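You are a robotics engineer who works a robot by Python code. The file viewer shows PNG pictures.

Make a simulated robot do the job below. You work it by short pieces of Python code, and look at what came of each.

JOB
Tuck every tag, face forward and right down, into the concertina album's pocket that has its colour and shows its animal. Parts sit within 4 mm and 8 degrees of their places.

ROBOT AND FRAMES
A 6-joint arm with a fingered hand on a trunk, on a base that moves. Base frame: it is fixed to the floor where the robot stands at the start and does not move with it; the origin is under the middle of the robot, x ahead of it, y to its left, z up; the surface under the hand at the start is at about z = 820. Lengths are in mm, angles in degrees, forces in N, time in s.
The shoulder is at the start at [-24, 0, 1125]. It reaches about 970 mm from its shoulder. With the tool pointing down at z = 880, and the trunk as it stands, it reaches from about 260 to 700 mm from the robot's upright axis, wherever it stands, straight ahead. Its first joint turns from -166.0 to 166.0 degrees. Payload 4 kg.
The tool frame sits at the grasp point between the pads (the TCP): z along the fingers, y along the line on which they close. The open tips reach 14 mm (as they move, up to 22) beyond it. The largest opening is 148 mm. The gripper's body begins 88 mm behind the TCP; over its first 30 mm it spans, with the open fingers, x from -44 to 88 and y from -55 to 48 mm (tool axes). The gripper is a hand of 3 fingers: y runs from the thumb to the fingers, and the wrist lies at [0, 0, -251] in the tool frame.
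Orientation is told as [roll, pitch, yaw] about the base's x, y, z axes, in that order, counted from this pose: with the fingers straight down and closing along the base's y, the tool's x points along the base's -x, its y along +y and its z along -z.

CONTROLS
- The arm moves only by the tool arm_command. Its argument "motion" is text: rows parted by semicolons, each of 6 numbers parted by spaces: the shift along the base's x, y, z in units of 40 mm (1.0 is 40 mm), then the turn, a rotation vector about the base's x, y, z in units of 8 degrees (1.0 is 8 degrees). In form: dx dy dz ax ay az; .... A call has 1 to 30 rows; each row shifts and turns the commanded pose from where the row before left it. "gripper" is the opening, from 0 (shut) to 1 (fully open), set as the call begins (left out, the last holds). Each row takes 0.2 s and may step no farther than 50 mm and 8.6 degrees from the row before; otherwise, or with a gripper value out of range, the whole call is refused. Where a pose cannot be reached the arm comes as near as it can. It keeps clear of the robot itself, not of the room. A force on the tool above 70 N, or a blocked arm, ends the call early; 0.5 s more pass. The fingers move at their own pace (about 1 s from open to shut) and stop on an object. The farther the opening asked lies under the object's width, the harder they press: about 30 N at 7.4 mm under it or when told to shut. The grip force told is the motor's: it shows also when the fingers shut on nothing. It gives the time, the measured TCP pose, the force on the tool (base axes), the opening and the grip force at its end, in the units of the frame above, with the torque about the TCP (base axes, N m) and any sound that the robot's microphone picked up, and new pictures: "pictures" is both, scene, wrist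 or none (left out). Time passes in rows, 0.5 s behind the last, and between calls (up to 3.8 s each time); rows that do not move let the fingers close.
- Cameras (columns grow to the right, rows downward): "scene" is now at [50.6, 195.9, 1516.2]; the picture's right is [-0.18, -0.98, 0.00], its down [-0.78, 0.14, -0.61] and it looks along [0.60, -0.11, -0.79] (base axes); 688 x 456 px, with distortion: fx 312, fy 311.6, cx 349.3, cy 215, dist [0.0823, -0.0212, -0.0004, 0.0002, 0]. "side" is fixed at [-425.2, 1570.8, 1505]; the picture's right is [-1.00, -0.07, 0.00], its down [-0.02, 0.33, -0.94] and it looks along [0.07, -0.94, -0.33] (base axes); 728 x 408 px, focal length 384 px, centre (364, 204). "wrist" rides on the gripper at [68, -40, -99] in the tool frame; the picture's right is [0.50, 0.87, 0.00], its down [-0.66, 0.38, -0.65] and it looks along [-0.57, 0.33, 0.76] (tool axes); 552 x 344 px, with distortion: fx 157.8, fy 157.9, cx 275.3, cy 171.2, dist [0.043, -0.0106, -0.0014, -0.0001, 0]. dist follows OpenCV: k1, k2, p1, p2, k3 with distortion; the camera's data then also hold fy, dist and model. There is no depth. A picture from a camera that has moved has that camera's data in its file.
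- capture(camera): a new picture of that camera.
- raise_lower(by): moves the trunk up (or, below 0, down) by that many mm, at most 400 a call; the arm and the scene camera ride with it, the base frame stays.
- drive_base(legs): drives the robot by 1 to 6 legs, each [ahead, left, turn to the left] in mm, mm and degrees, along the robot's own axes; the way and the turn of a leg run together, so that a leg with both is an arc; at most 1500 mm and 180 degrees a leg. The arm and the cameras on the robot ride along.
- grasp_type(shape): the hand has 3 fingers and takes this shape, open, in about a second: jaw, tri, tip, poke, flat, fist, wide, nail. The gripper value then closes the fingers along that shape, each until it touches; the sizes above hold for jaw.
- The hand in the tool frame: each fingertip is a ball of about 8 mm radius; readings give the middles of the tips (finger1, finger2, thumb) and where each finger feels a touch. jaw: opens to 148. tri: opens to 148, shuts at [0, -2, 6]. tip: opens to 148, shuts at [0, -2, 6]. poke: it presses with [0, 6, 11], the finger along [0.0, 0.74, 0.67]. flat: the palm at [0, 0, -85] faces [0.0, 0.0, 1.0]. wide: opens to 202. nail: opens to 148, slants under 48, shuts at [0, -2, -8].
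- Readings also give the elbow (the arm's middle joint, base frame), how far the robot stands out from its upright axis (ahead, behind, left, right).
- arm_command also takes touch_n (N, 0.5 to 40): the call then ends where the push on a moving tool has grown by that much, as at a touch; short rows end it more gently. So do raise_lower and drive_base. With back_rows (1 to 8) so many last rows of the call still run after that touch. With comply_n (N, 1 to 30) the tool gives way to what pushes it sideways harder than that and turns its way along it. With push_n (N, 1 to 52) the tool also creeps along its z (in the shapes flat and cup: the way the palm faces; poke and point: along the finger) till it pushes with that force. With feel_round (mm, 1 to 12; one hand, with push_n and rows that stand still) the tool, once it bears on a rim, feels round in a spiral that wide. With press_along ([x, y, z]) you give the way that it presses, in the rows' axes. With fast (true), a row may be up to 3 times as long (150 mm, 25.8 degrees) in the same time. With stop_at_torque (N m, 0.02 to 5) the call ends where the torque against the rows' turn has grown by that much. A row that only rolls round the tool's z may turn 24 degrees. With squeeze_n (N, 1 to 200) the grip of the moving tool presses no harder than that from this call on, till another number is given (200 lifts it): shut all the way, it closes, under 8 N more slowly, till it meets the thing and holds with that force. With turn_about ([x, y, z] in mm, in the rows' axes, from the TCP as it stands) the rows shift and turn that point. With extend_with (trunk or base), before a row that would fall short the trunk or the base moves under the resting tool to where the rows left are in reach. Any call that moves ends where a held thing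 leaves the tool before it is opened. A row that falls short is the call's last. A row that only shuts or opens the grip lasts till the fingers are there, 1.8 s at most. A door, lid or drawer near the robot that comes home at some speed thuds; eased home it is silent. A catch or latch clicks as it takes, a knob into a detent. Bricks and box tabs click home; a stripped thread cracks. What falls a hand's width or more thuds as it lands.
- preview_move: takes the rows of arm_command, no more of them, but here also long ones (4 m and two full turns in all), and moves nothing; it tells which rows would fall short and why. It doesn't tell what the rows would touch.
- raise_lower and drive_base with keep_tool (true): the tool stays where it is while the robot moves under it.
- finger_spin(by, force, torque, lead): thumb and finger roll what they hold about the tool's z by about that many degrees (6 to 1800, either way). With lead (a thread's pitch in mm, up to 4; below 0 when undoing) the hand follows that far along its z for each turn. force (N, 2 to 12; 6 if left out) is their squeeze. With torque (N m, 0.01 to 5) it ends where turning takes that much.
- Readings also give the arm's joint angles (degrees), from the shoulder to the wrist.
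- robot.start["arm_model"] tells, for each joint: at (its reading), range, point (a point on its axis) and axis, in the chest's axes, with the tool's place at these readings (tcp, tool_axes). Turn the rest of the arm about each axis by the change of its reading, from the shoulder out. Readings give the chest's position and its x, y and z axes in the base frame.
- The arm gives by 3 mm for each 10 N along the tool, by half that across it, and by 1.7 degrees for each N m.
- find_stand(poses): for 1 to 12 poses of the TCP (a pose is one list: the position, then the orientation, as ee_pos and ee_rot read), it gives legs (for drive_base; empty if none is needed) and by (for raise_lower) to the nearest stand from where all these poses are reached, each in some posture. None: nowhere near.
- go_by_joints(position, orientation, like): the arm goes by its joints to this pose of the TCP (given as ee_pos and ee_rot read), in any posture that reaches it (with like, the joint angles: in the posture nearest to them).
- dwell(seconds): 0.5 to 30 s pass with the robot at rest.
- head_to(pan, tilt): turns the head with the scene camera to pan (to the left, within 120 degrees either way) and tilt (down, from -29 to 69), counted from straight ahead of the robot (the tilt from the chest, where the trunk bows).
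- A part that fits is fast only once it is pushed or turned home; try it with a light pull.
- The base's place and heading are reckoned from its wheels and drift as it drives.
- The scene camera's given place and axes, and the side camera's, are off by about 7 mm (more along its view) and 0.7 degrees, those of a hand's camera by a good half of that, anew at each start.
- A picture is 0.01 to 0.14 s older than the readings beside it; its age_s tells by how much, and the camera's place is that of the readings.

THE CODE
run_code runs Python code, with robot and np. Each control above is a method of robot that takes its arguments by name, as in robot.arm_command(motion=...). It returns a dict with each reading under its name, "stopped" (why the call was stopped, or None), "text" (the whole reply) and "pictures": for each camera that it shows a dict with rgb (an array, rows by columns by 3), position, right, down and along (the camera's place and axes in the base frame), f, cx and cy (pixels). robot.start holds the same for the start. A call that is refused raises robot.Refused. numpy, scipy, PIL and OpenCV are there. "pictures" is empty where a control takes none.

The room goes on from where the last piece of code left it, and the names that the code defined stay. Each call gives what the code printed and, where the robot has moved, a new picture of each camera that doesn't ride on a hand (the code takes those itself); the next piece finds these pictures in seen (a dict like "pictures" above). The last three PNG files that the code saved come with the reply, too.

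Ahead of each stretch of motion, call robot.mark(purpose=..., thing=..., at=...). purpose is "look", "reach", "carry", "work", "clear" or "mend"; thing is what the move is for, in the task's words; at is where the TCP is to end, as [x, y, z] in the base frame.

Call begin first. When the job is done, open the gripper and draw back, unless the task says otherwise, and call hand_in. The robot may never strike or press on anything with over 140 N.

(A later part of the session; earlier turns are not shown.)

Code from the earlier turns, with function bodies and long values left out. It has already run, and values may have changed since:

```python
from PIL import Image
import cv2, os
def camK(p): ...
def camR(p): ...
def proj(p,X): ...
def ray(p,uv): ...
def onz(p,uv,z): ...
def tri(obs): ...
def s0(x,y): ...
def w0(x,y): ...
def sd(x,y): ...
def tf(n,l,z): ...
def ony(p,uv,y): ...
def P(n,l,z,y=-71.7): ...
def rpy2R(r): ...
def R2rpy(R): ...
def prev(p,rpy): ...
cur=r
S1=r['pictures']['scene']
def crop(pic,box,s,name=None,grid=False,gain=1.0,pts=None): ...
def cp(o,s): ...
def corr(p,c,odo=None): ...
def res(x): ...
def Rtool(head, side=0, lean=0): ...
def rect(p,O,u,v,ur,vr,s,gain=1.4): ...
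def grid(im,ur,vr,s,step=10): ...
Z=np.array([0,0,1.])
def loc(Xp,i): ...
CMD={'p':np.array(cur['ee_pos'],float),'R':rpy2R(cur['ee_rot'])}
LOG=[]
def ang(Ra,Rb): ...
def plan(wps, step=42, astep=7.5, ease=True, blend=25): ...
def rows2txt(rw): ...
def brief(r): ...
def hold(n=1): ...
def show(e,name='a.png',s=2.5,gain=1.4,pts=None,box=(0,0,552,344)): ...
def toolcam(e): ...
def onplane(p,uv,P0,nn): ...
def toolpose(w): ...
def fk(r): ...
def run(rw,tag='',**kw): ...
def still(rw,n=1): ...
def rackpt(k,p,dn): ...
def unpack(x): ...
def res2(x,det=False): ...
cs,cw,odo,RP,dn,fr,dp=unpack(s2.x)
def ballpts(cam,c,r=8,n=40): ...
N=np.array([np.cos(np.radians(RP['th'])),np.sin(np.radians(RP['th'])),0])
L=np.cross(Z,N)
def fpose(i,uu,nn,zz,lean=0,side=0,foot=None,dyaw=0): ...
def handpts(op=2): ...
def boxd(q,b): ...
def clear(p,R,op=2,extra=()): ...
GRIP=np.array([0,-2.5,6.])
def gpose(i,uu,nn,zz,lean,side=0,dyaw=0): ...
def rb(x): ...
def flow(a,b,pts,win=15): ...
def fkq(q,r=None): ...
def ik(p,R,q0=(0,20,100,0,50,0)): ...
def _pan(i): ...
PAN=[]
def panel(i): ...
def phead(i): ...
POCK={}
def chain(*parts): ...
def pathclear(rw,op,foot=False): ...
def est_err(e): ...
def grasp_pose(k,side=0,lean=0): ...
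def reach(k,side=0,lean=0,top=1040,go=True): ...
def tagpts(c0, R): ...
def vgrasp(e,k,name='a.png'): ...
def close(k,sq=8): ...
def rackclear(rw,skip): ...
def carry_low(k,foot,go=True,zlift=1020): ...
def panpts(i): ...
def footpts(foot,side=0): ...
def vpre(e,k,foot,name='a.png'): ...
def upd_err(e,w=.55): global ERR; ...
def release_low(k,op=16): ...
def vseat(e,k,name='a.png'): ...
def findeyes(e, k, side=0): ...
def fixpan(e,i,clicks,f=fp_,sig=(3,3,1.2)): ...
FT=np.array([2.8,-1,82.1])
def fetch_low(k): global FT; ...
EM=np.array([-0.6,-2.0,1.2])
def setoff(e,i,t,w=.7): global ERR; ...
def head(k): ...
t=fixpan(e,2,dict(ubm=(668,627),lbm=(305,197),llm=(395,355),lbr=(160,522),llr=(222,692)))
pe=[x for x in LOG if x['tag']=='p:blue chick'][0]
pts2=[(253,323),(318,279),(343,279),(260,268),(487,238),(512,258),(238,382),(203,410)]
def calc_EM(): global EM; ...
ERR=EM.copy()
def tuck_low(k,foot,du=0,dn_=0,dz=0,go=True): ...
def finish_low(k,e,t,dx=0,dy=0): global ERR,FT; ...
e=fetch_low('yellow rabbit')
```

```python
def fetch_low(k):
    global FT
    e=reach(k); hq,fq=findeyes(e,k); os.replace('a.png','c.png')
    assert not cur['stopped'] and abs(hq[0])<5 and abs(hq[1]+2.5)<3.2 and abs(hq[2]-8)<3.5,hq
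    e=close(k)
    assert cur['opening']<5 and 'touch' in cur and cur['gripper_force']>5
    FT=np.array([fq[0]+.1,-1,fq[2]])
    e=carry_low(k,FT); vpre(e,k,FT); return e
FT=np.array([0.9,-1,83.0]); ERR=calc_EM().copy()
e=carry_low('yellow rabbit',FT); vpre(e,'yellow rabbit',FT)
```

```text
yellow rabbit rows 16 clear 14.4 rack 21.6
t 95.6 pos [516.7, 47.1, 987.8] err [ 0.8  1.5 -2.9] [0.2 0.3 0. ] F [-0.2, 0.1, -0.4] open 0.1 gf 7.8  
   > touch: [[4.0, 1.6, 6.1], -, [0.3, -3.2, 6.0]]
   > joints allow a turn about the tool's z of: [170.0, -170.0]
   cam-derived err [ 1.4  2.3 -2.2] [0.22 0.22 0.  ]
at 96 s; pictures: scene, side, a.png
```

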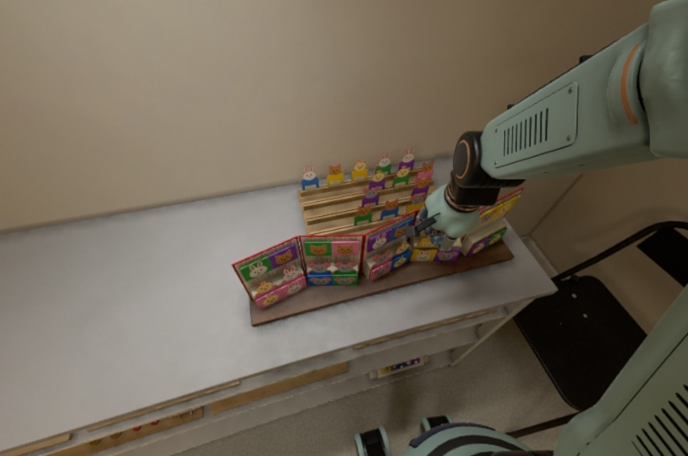

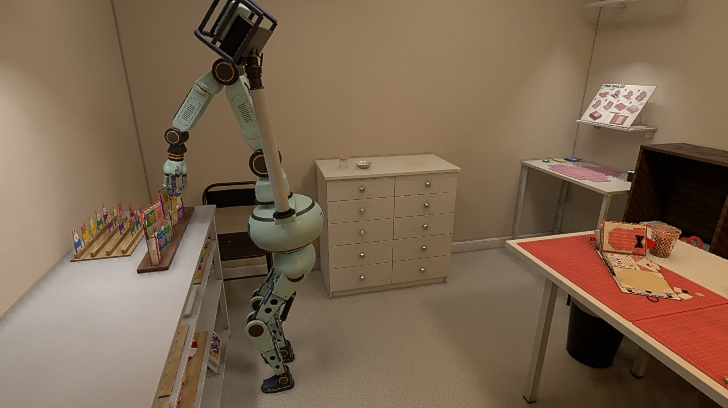

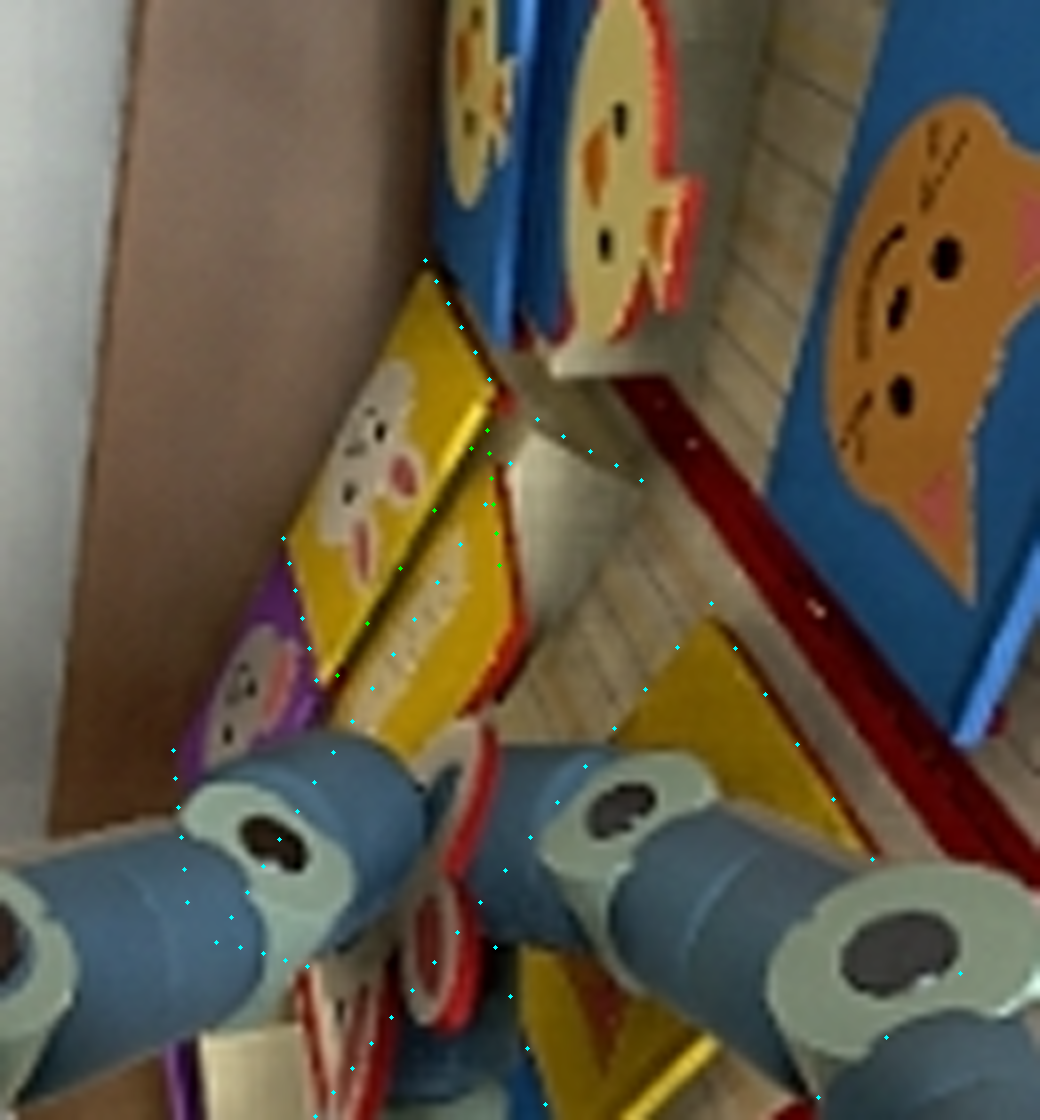

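```python
t=fixpan(e,3,dict(tfl=(536,431),tbl=(645,487),ubl=(711,617),lbl=(427,267),lll=(493,391),lbm=(286,545),llm=(322,685)))
e=finish_low('yellow rabbit',e,t,dx=0,dy=1.2)
```

```text
panel shift u,n,z [0.89 1.15 0.11] res {'tfl': [0.3, -0.0], 'tbl': [-0.1, 0.2], 'ubl': [0.2, -0.4], 'lbl': [0.0, 0.6], 'lll': [-0.2, -0.2], 'lbm': [0.1, -0.2], 'llm': [-0.4, 0.2]}
page moved 0.9 0.5 ERR [ 0.83  1.69 -1.49]
clear 6.3 3.7
t 97.3 pos [532.4, 47.0, 966.9] err [ 1.3  2.3 -1. ] [-0.   0.1 -0. ] F [-0.9, 0.6, 0.0] open 0.1 gf 7.8  
   > touch: [[2.8, 1.5, 4.5], [-3.1, 1.5, 5.4], [-0.1, -3.1, 7.0]]
   > joints allow a turn about the tool's z of: [170.0, -170.0]
   cam-derived err [ 0.5  2.5 -0.8] [ 0.1   0.06 -0.05]
grip now [-28.4  -34.97 960.42] [-28.64 -35.73 960.59]
t 98.7 pos [531.2, 45.3, 1011.2] err [ 1.1  0.7 -0.7] [ 0.  -0.1 -0. ] F [0.1, 0.5, -0.4] open 13.9 gf 0.2  
   > joints allow a turn about the tool's z of: [170.0, -170.0]
   cam-derived err [1.  0.8 0.7] [ 0.09 -0.05 -0.04]
at 99 s; pictures: scene, side, b.png, a.png
```

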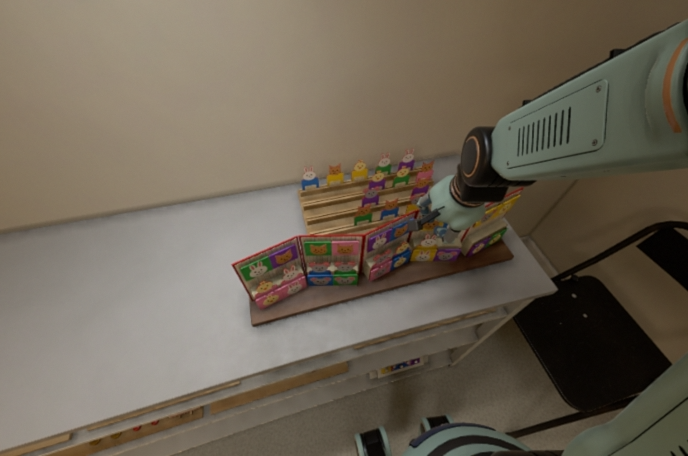

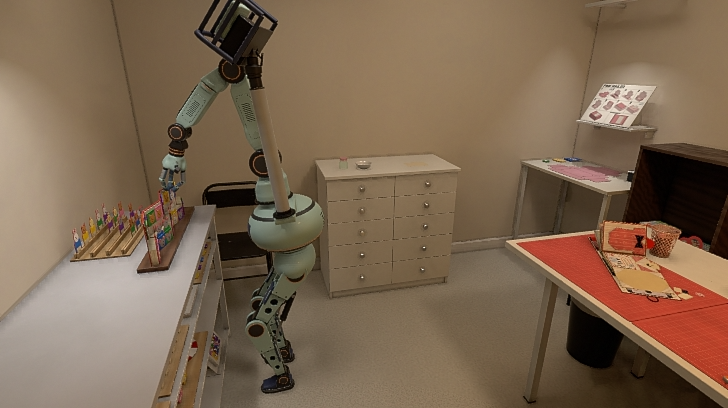

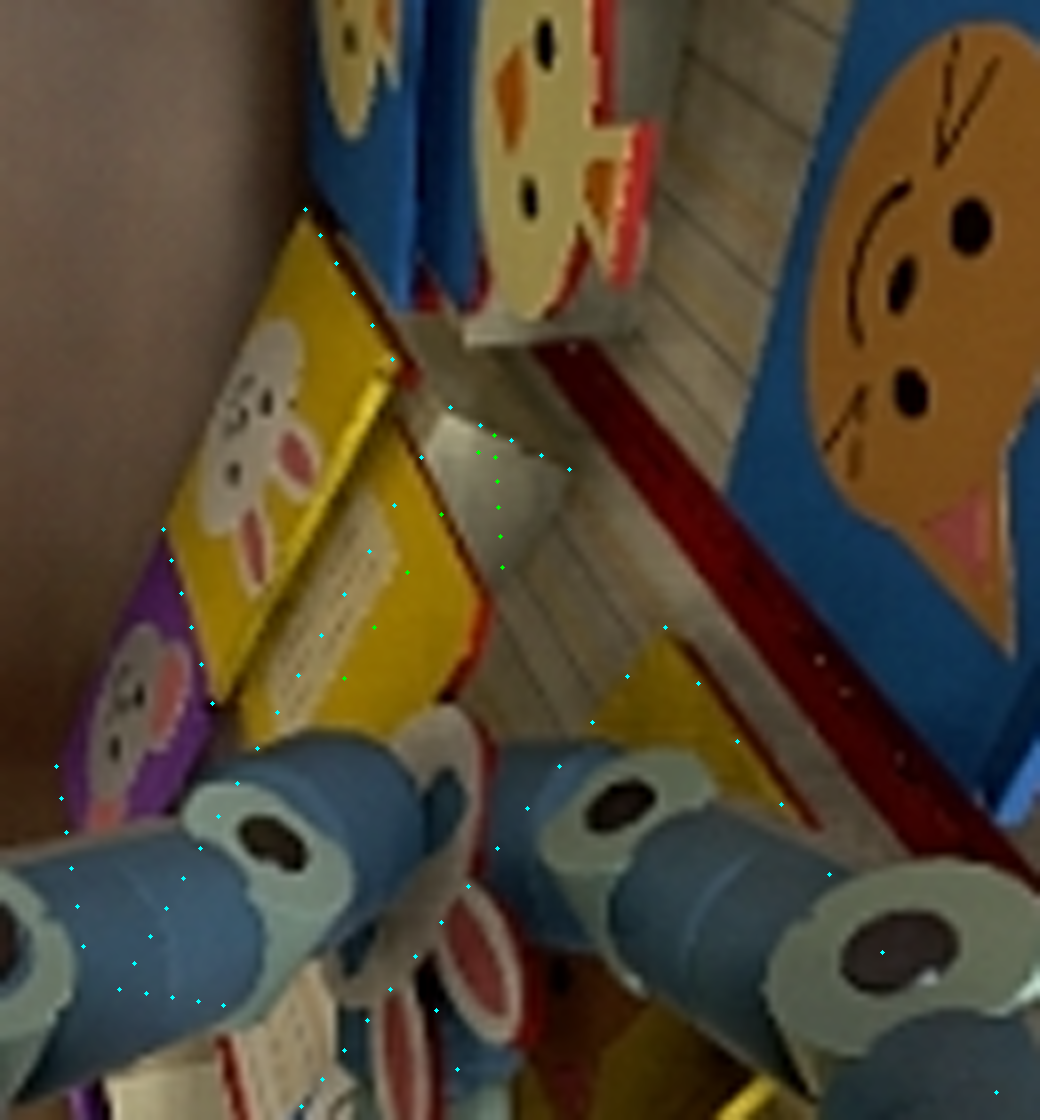

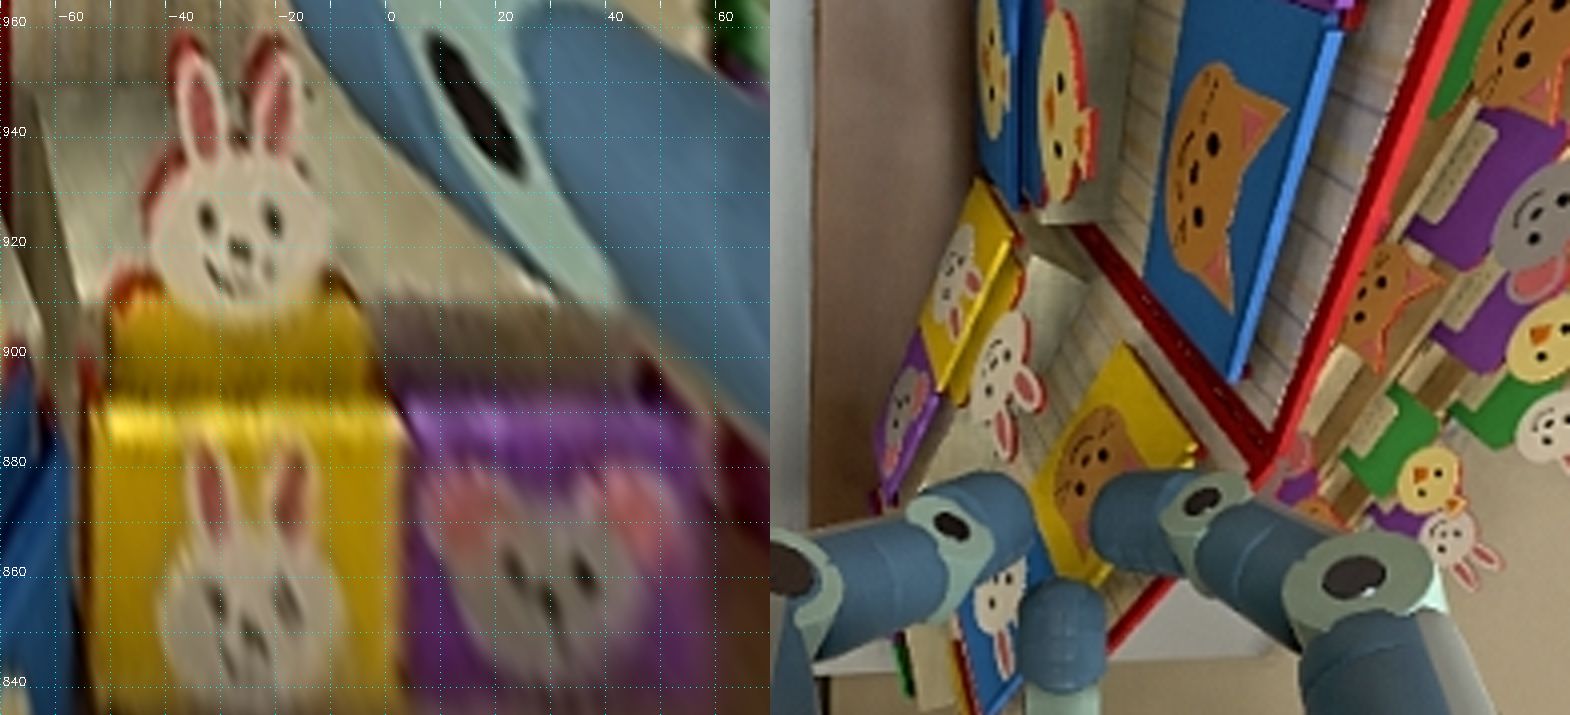

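```python
e=fetch_low('purple mouse')
```

```text
purple mouse rows 12 clear 8.6
t 101.4 pos [695.6, 177.5, 906.8] err [ 0.8  2.2 -2.5] [-0.1 -0.1  0. ] F [-0.1, -0.3, 0.2] open 32.1 gf 0.0  
   > joints allow a turn about the tool's z of: [170.0, -170.0]
   cam-derived err [ 2.   2.5 -2. ] [-0.01  0.03 -0.05]
purple mouse offset l,n -0.8 0.8 score 0.67 head in tool [-1.47 -2.13  7.08]
t 102.9 pos [695.5, 177.4, 907.3] err [ 0.7  2.1 -2. ] [-0.1 -0.1  0. ] F [-0.3, -0.4, -0.1] open 4.0 gf 1.8  
   > mean force: [0.01, 0.12, 0.08]
   > touch: [[7.5, -2.4, 5.9], [-7.6, -2.0, 6.9], [0.1, -4.3, 5.5]]
   > joints allow a turn about the tool's z of: [170.0, -170.0]
   cam-derived err [ 1.9  2.4 -1.6] [ 0.01 -0.01 -0.05]
[[8.0, 4.9, 6.7], [-7.9, 5.3, 6.8], [-0.1, -11.3, 5.7]]
Traceback (most recent call last):
  File "code67", line 1, in <module>
    e=fetch_low('purple mouse')
  File "code65", line 7, in fetch_low
    assert cur['opening']<5 and 'touch' in cur and cur['gripper_force']>5
           ^^^^^^^^^^^^^^^^^^^^^^^^^^^^^^^^^^^^^^^^^^^^^^^^^^^^^^^^^^^^^^
AssertionError
at 103 s; pictures: scene, side, c.png
```

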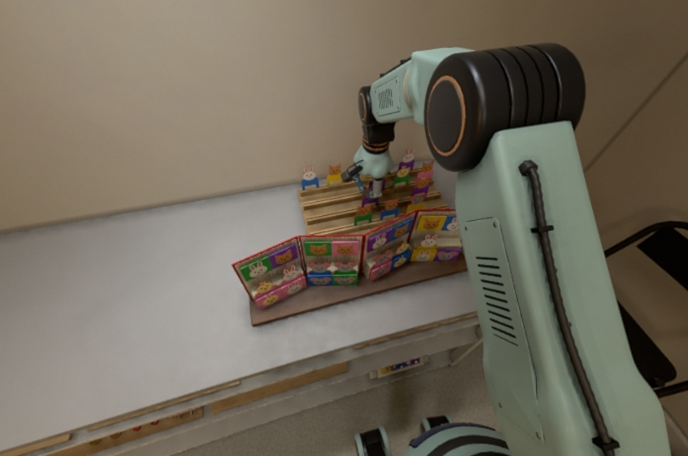

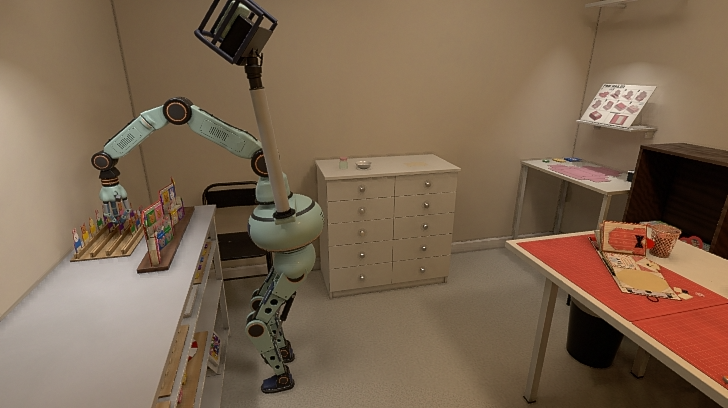

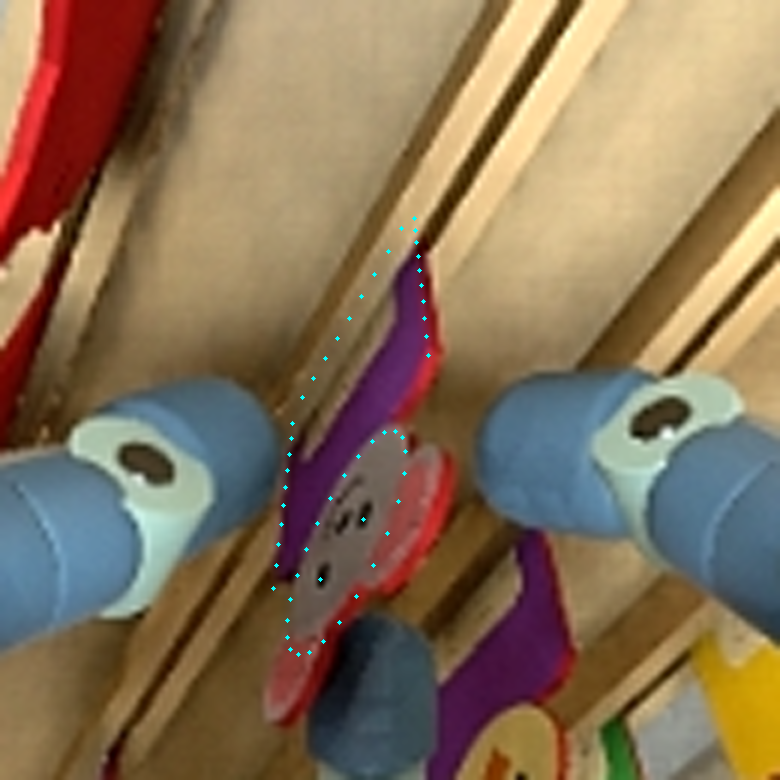

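```python
e=run(hold(1),'c:purple mouse',gripper=0,squeeze_n=8); print(cur['fingertips'])
assert cur['gripper_force']>5
def close(k,sq=8):
    e=run(hold(1),'c:'+k,gripper=0,squeeze_n=sq)
    if cur['gripper_force']<4: e=run(hold(1),'c:'+k,gripper=0,squeeze_n=sq)
    print(cur['fingertips']); return e
FT=np.array([-1.4,-1,81.1]); ERR=calc_EM().copy()
e=carry_low('purple mouse',FT); vpre(e,'purple mouse',FT)
```

```text
t 103.6 pos [695.5, 177.5, 907.2] err [ 0.7  2.2 -2.1] [-0.1 -0.1  0. ] F [0.9, -0.5, -0.2] open 3.4 gf 7.9  
   > mean force: [-0.18, 0.11, 0.25]
   > touch: [-, [-3.0, 0.1, 5.4], [0.4, -3.7, 4.7]]
   > joints allow a turn about the tool's z of: [170.0, -170.0]
   cam-derived err [ 1.8  2.4 -1.6] [ 0.    0.   -0.05]
[[6.7, 4.2, 5.1], [-5.9, 3.7, 4.9], [0.0, -9.8, 4.9]]
purple mouse rows 15 clear 13.3 rack 44.8
t 107.1 pos [521.8, -9.8, 988.5] err [ 0.6 -0.7 -1. ] [ 0.1  0.2 -0.1] F [-0.8, 0.7, -0.7] open 3.4 gf 8.0  
   > touch: [-, -, [-0.1, -3.5, 5.1]]
   > joints allow a turn about the tool's z of: [190.0, -150.0]
   cam-derived err [-0.  -0.6 -0.8] [ 0.24  0.19 -0.18]
at 107 s; pictures: scene, side, a.png
```

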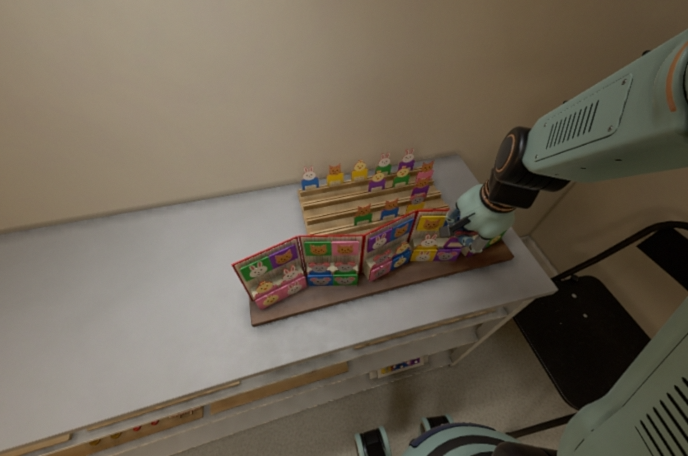

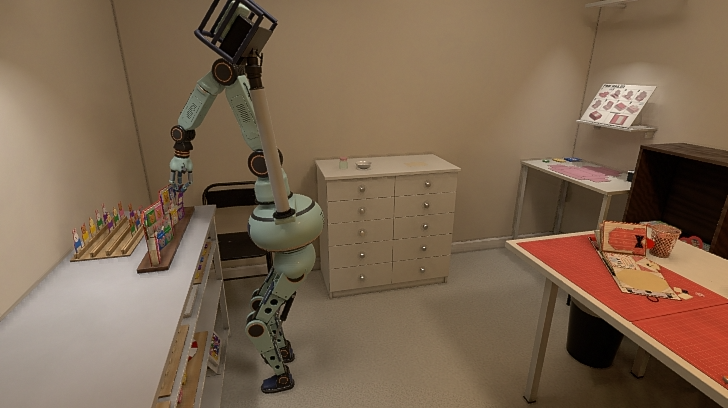

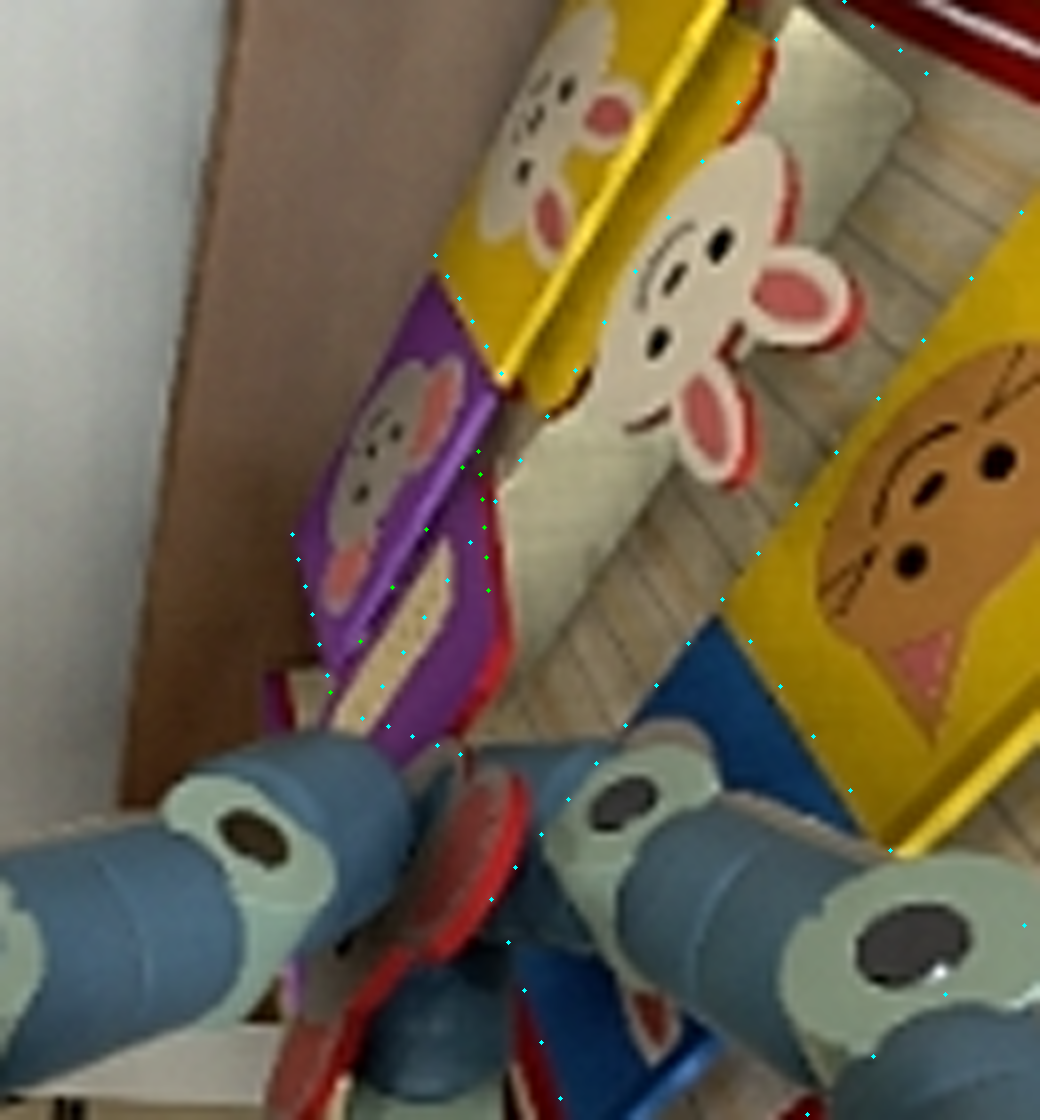

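```python
t=fixpan(e,3,dict(tfl=(793,5),tbl=(917,103),ubm=(717,613),lbm=(431,274),llm=(499,387),lbr=(296,538),llr=(335,662)))
e=finish_low('purple mouse',e,t,dx=0,dy=.3)
```

```text
panel shift u,n,z [ 2.5   2.   -2.29] res {'tfl': [1.4, 0.2], 'tbl': [-0.2, -0.5], 'ubm': [-0.2, -0.2], 'lbm': [0.5, -0.5], 'llm': [-0.0, 0.2], 'lbr': [-0.0, 0.3], 'llr': [-0.8, 2.5]}
page moved 1.8 1.6 ERR [-0.07  0.99  0.29]
clear 6.5 3.8
t 108.8 pos [538.8, -9.6, 963.8] err [ 0.8 -0.2 -0.4] [-0.1 -0.  -0.2] F [-1.6, 0.2, 0.1] open 3.4 gf 7.7  
   > touch: [-, -, [0.0, -3.9, 5.8]]
   > joints allow a turn about the tool's z of: [200.0, -150.0]
   cam-derived err [1.4 1.1 1.3] [ 0.17 -0.01 -0.15]
grip now [ 29.07 -34.74 957.32] [ 27.75 -34.03 959.  ]
t 109.9 pos [539.4, -8.2, 1007.2] err [ 2.4  1.3 -1. ] [ 0.1  0.1 -0.2] F [-0.1, 0.0, -0.2] open 14.4 gf 0.1  
   > joints allow a turn about the tool's z of: [190.0, -150.0]
   cam-derived err [ 0.5  1.5 -0.8] [ 0.1  -0.1  -0.27]
at 110 s; pictures: scene, side, b.png, a.png
```

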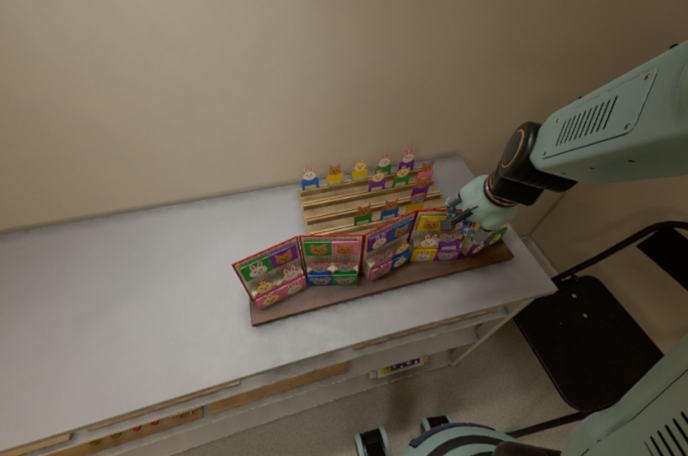

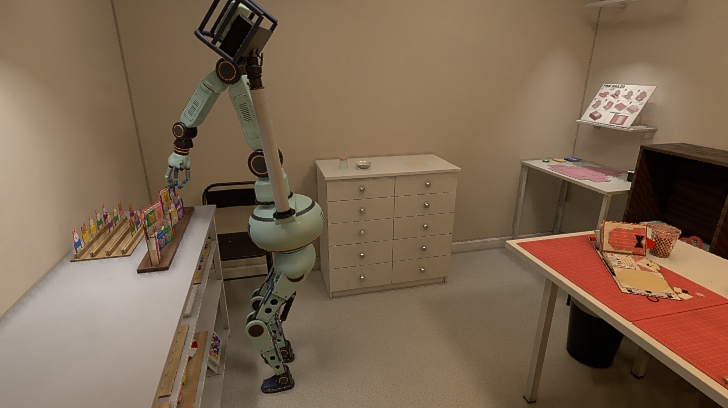

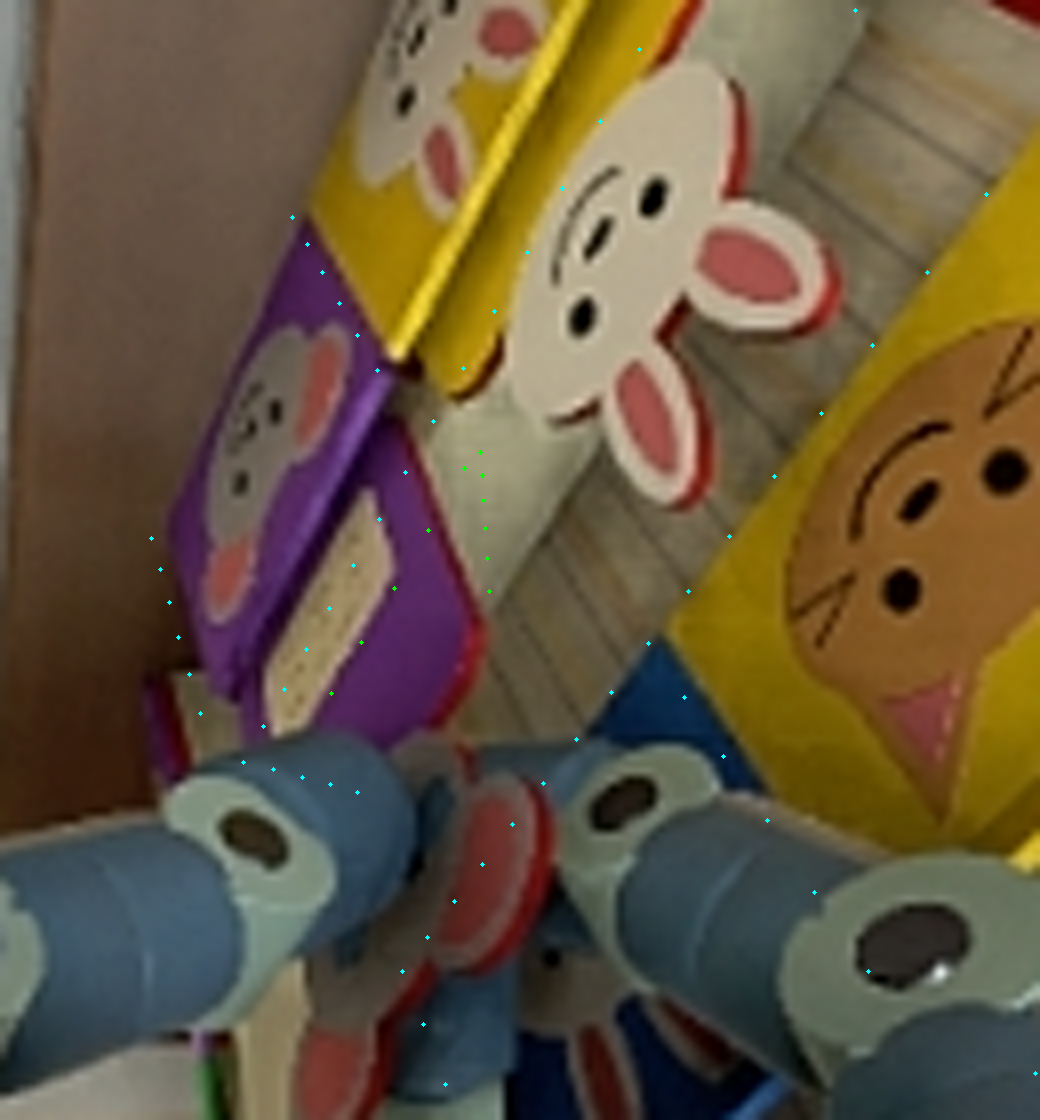

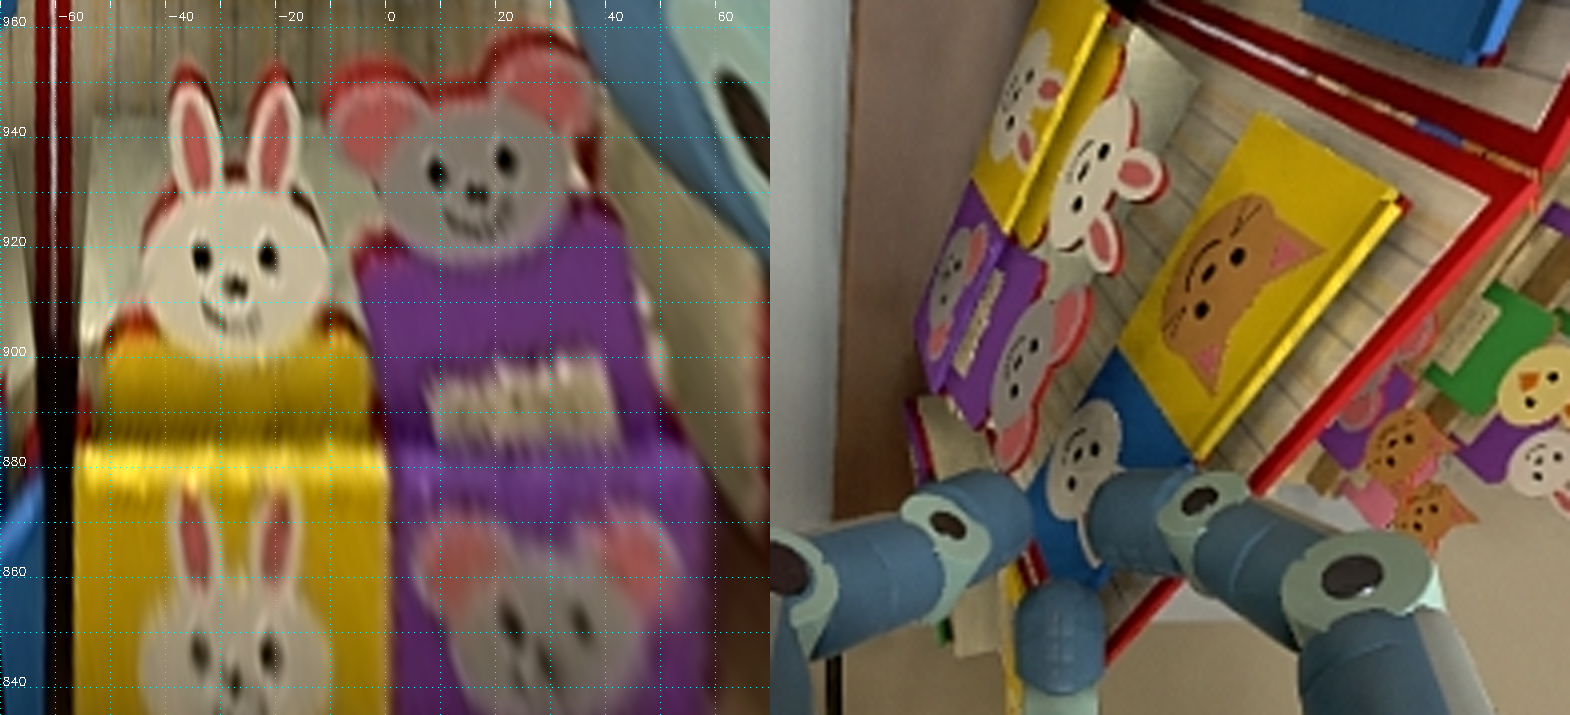

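```python
e2=dict(e); e2['w']=robot.capture(camera='wrist')['pictures']['wrist']; print(e2['w']['position'],e['w']['position'])
vseat(e2,'purple mouse')
crop(e2['w'],(225,50,355,190),8,'b.png',gain=1.4,pts=proj(corr(e2['w'],cw),panpts(3)))
pts2=[(253,323),(260,268),(283,257),(318,248),(345,248),(374,243),(428,257),(512,258),(238,382),(203,410)]
ref=[x for x in LOG if x['tag']=='g:purple mouse'][0]['s']; ref2=[x for x in LOG if x['tag']=='r:yellow rabbit'][0]['s']
print(flow(ref2,seen['scene'],pts2).round(1).T)
```

```text
[ 464.3   54.7 1088.8] [ 464.3   54.7 1088.8]
[[ 0.  -0.  -0.  -0.  -0.  -0.   0.4  0.6  0.   0.1]
 [ 0.   0.   0.   0.   0.3  0.1 -0.2  0.1  0.1 -0. ]]
at 110 s; pictures: a.png, b.png
```

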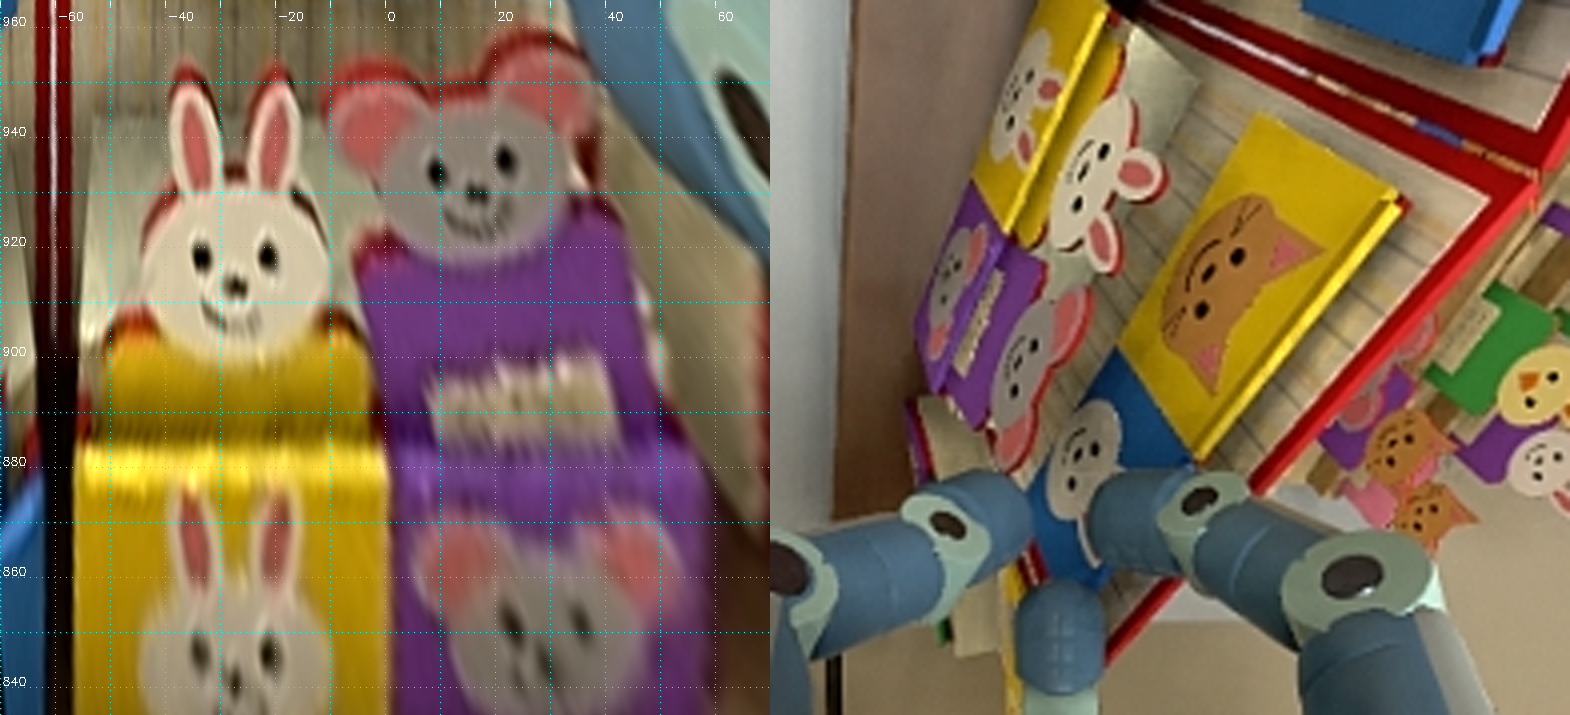

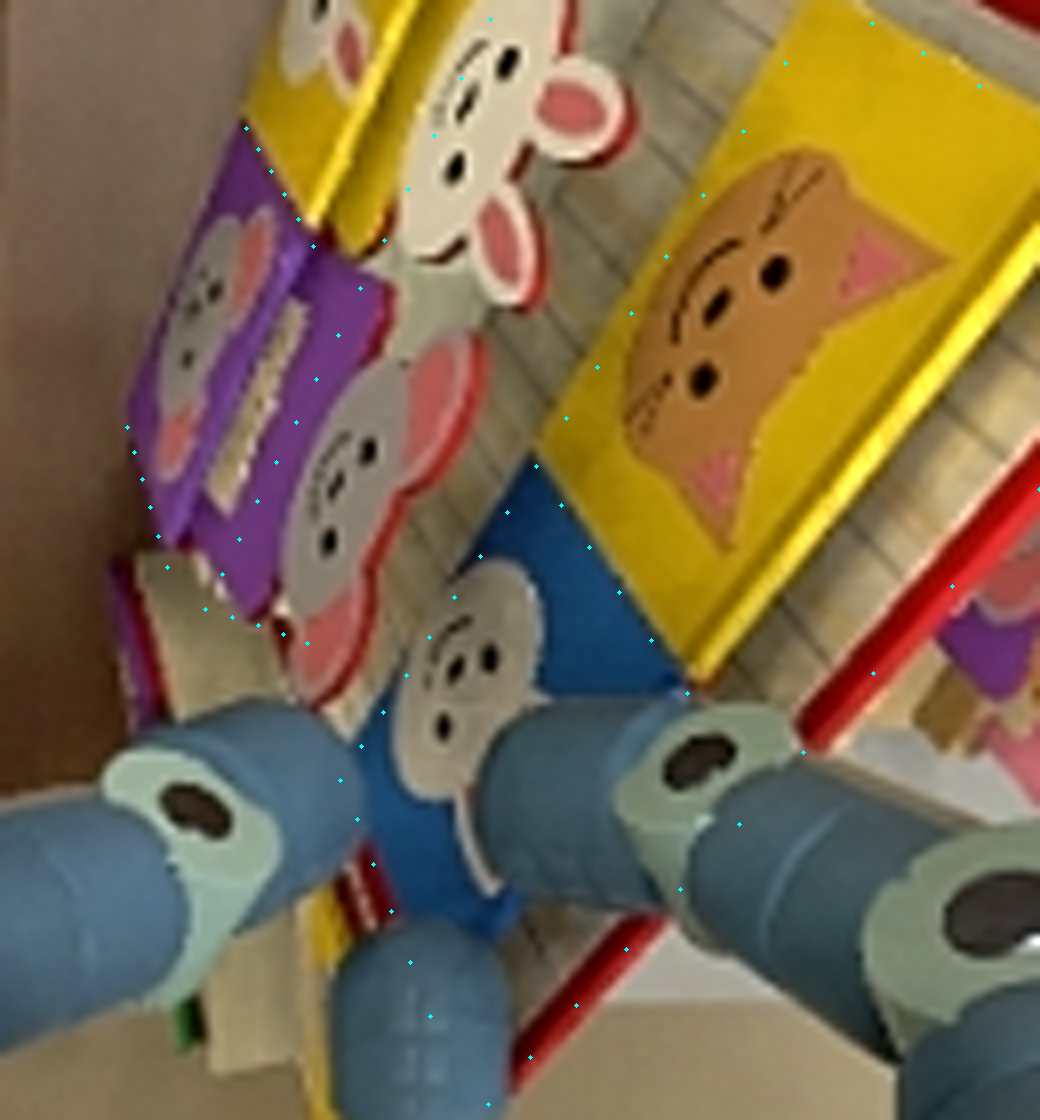

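```python
def look(tag,dt=0.8):
    global cur
    r=robot.dwell(seconds=dt); cur=r; brief(r)
    x={'tag':'c:'+tag,'p':np.array(r['ee_pos'],float),'R':rpy2R(r['ee_rot']),'r':r,'cmd':(CMD['p'].copy(),CMD['R'].copy())}
    x['w']=robot.capture(camera='wrist')['pictures']['wrist']; x['s']=robot.capture(camera='scene')['pictures']['scene']
    x['cp'],x['cR']=toolpose(x['w']); LOG.append(x); return x
e=look('wait'); vseat(e,'purple mouse')
```

```text
t 110.7 pos [539.7, -8.2, 1006.8] err [ 2.7  1.3 -1.4] [ 0.1  0.1 -0.1] F [-0.4, -0.8, 0.2] open 13.6 gf 0.0  
   > mean force: [0.16, 0.32, -0.07]
at 111 s; pictures: scene, side, a.png
```

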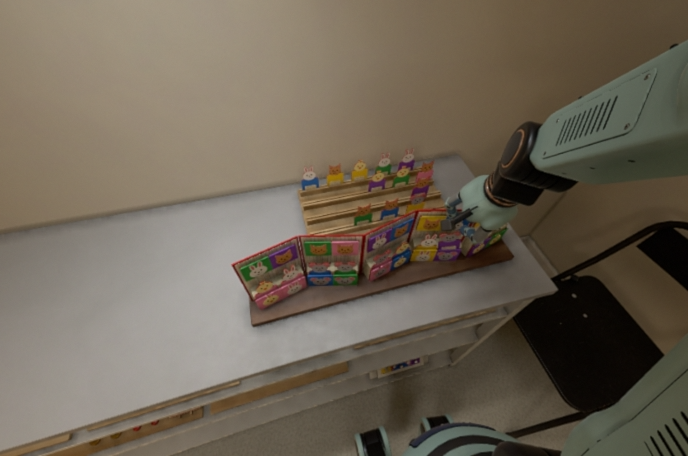

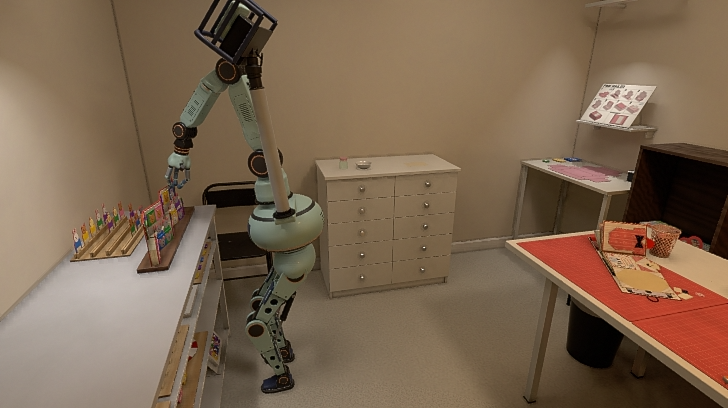

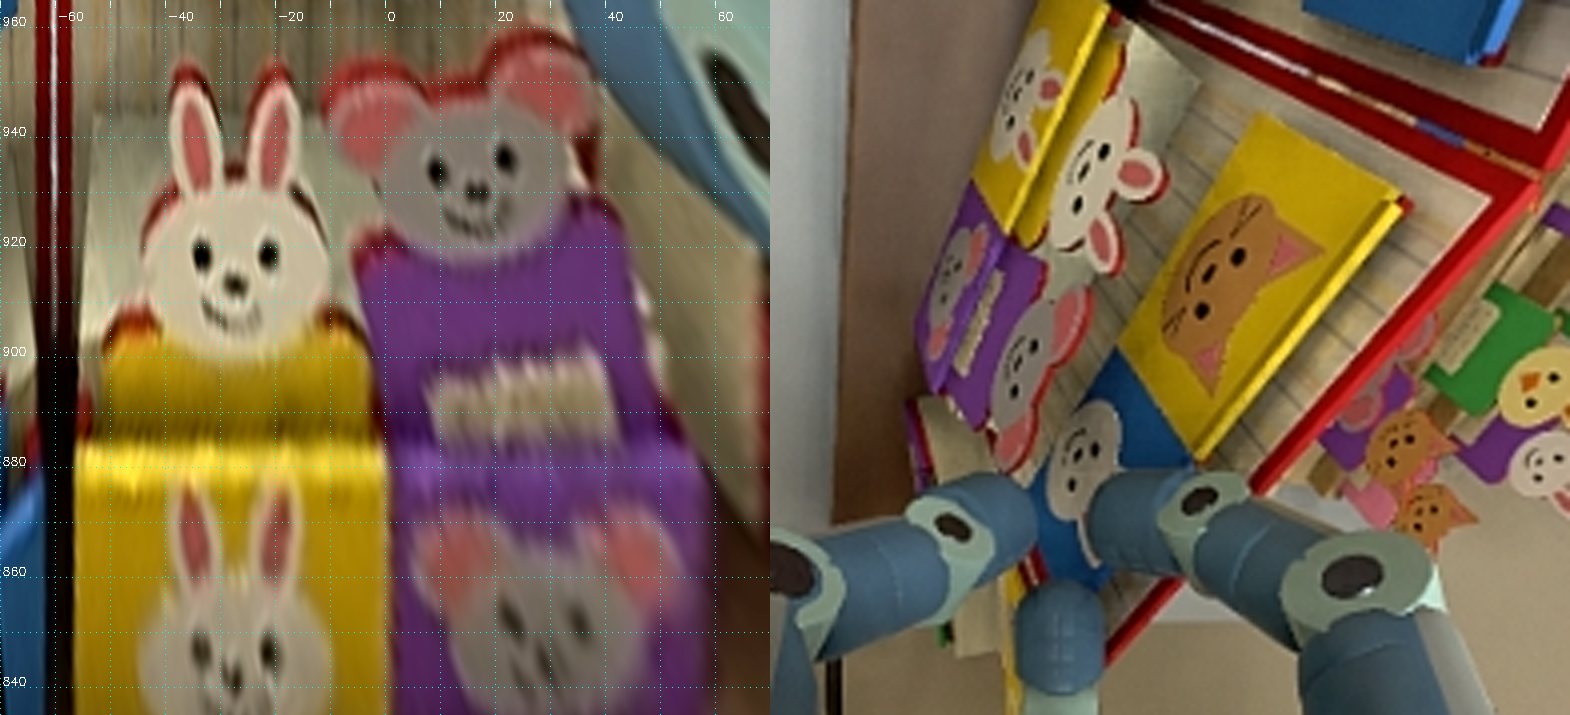

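```python
t=fixpan(e2,3,dict(lbm=(243,118),llm=(312,228),lbr=(129,410),ubm=(533,450),ulm=(697,680)))
O,u,n=panel(3); c=corr(e2['w'],cw); Os=O+t[0]*u+t[1]*n+t[2]*Z
ur,vr=(-45,65),(870,985)
Image.fromarray(np.hstack([grid(rect(c,Os+nn*n,u,Z,ur,vr,7),ur,vr,7) for nn in (-27,-29)])).save('a.png')
for tp in cur['fingertips']: print(loc(e2['cp']+e2['cR']@np.array(tp),3)-t)
print(calc_EM(),e2['cp']-e2['cmd'][0])
```

```text
panel shift u,n,z [-1.95 -1.18  0.62] res {'lbm': [0.4, -0.7], 'llm': [0.0, 0.2], 'lbr': [-0.3, 0.5], 'ubm': [0.7, 0.2], 'ulm': [-0.8, -0.3]}
[  14.66  -25.08 1003.23]
[  41.26  -24.76 1003.12]
[ 28.15 -47.44 996.75]
[ 1.06  1.01 -0.79] [ 0.5   1.46 -0.8 ]
at 111 s; pictures: a.png
```

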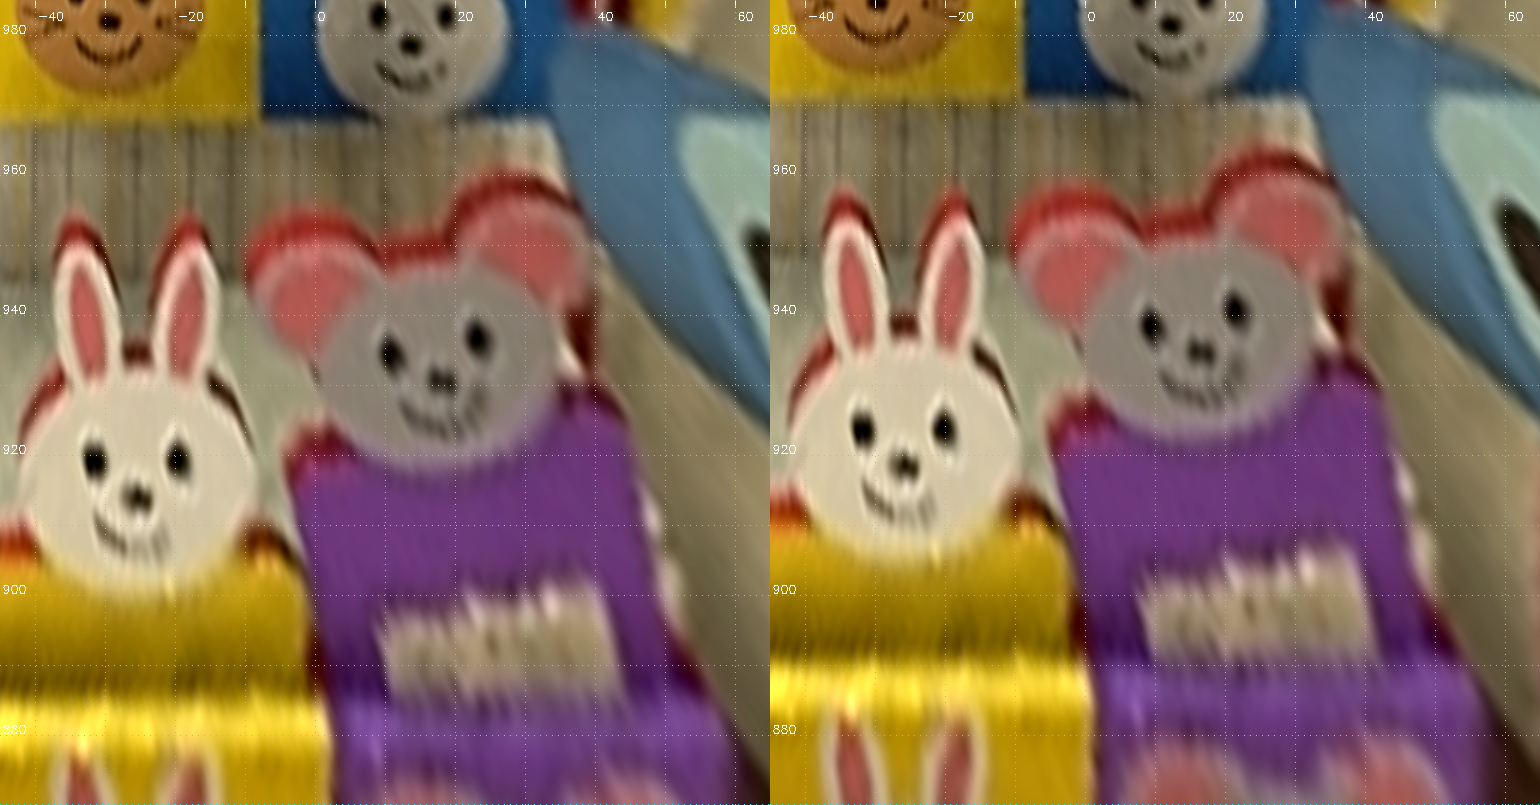

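```python
O,u,n=panel(3); PAN[3][0]=O+.7*(t[0]*u+t[1]*n)
ERR=.5*calc_EM()+.5*((e2['cp']-e2['cmd'][0])-.3*(t[0]*u+t[1]*n)); print(ERR)
F1=np.array([19.05,11,6.])
w=[fpose(3,11.5,-27.8,985,18,foot=F1),fpose(3,12,-27.6,962,18,foot=F1),fpose(3,18,-27.4,958.5,18,foot=F1),fpose(3,25,-27.4,956,18,foot=F1)]
print([clear(*x,op=28) for x in w],clear(CMD['p']+ERR,CMD['R'],28))
robot.mark(purpose='mend',thing='purple mouse tag',at=list(w[-1][0]))
e=run([(p-ERR,R) for p,R in w],'m:purple mouse',gripper=28/148,touch_n=3)
vseat(e,'purple mouse')
```

```text
[ 0.98  0.95 -0.8 ]
[np.float64(6.9), np.float64(5.6), np.float64(5.5), np.float64(5.5)] 7.5
t 113.6 pos [535.6, -23.5, 958.7] err [ 2.9  2.5 -0.4] [ 0.1 -0.1 -0.1] F [0.7, -0.1, 1.7] open 27.6 gf 0.0  
   > touch: [[20.0, 6.4, 11.1], -, -]
   > joints allow a turn about the tool's z of: [210.0, -140.0]
   cam-derived err [1.3 1.9 0.2] [ 0.14 -0.04 -0.11]
at 114 s; pictures: scene, side, a.png
```

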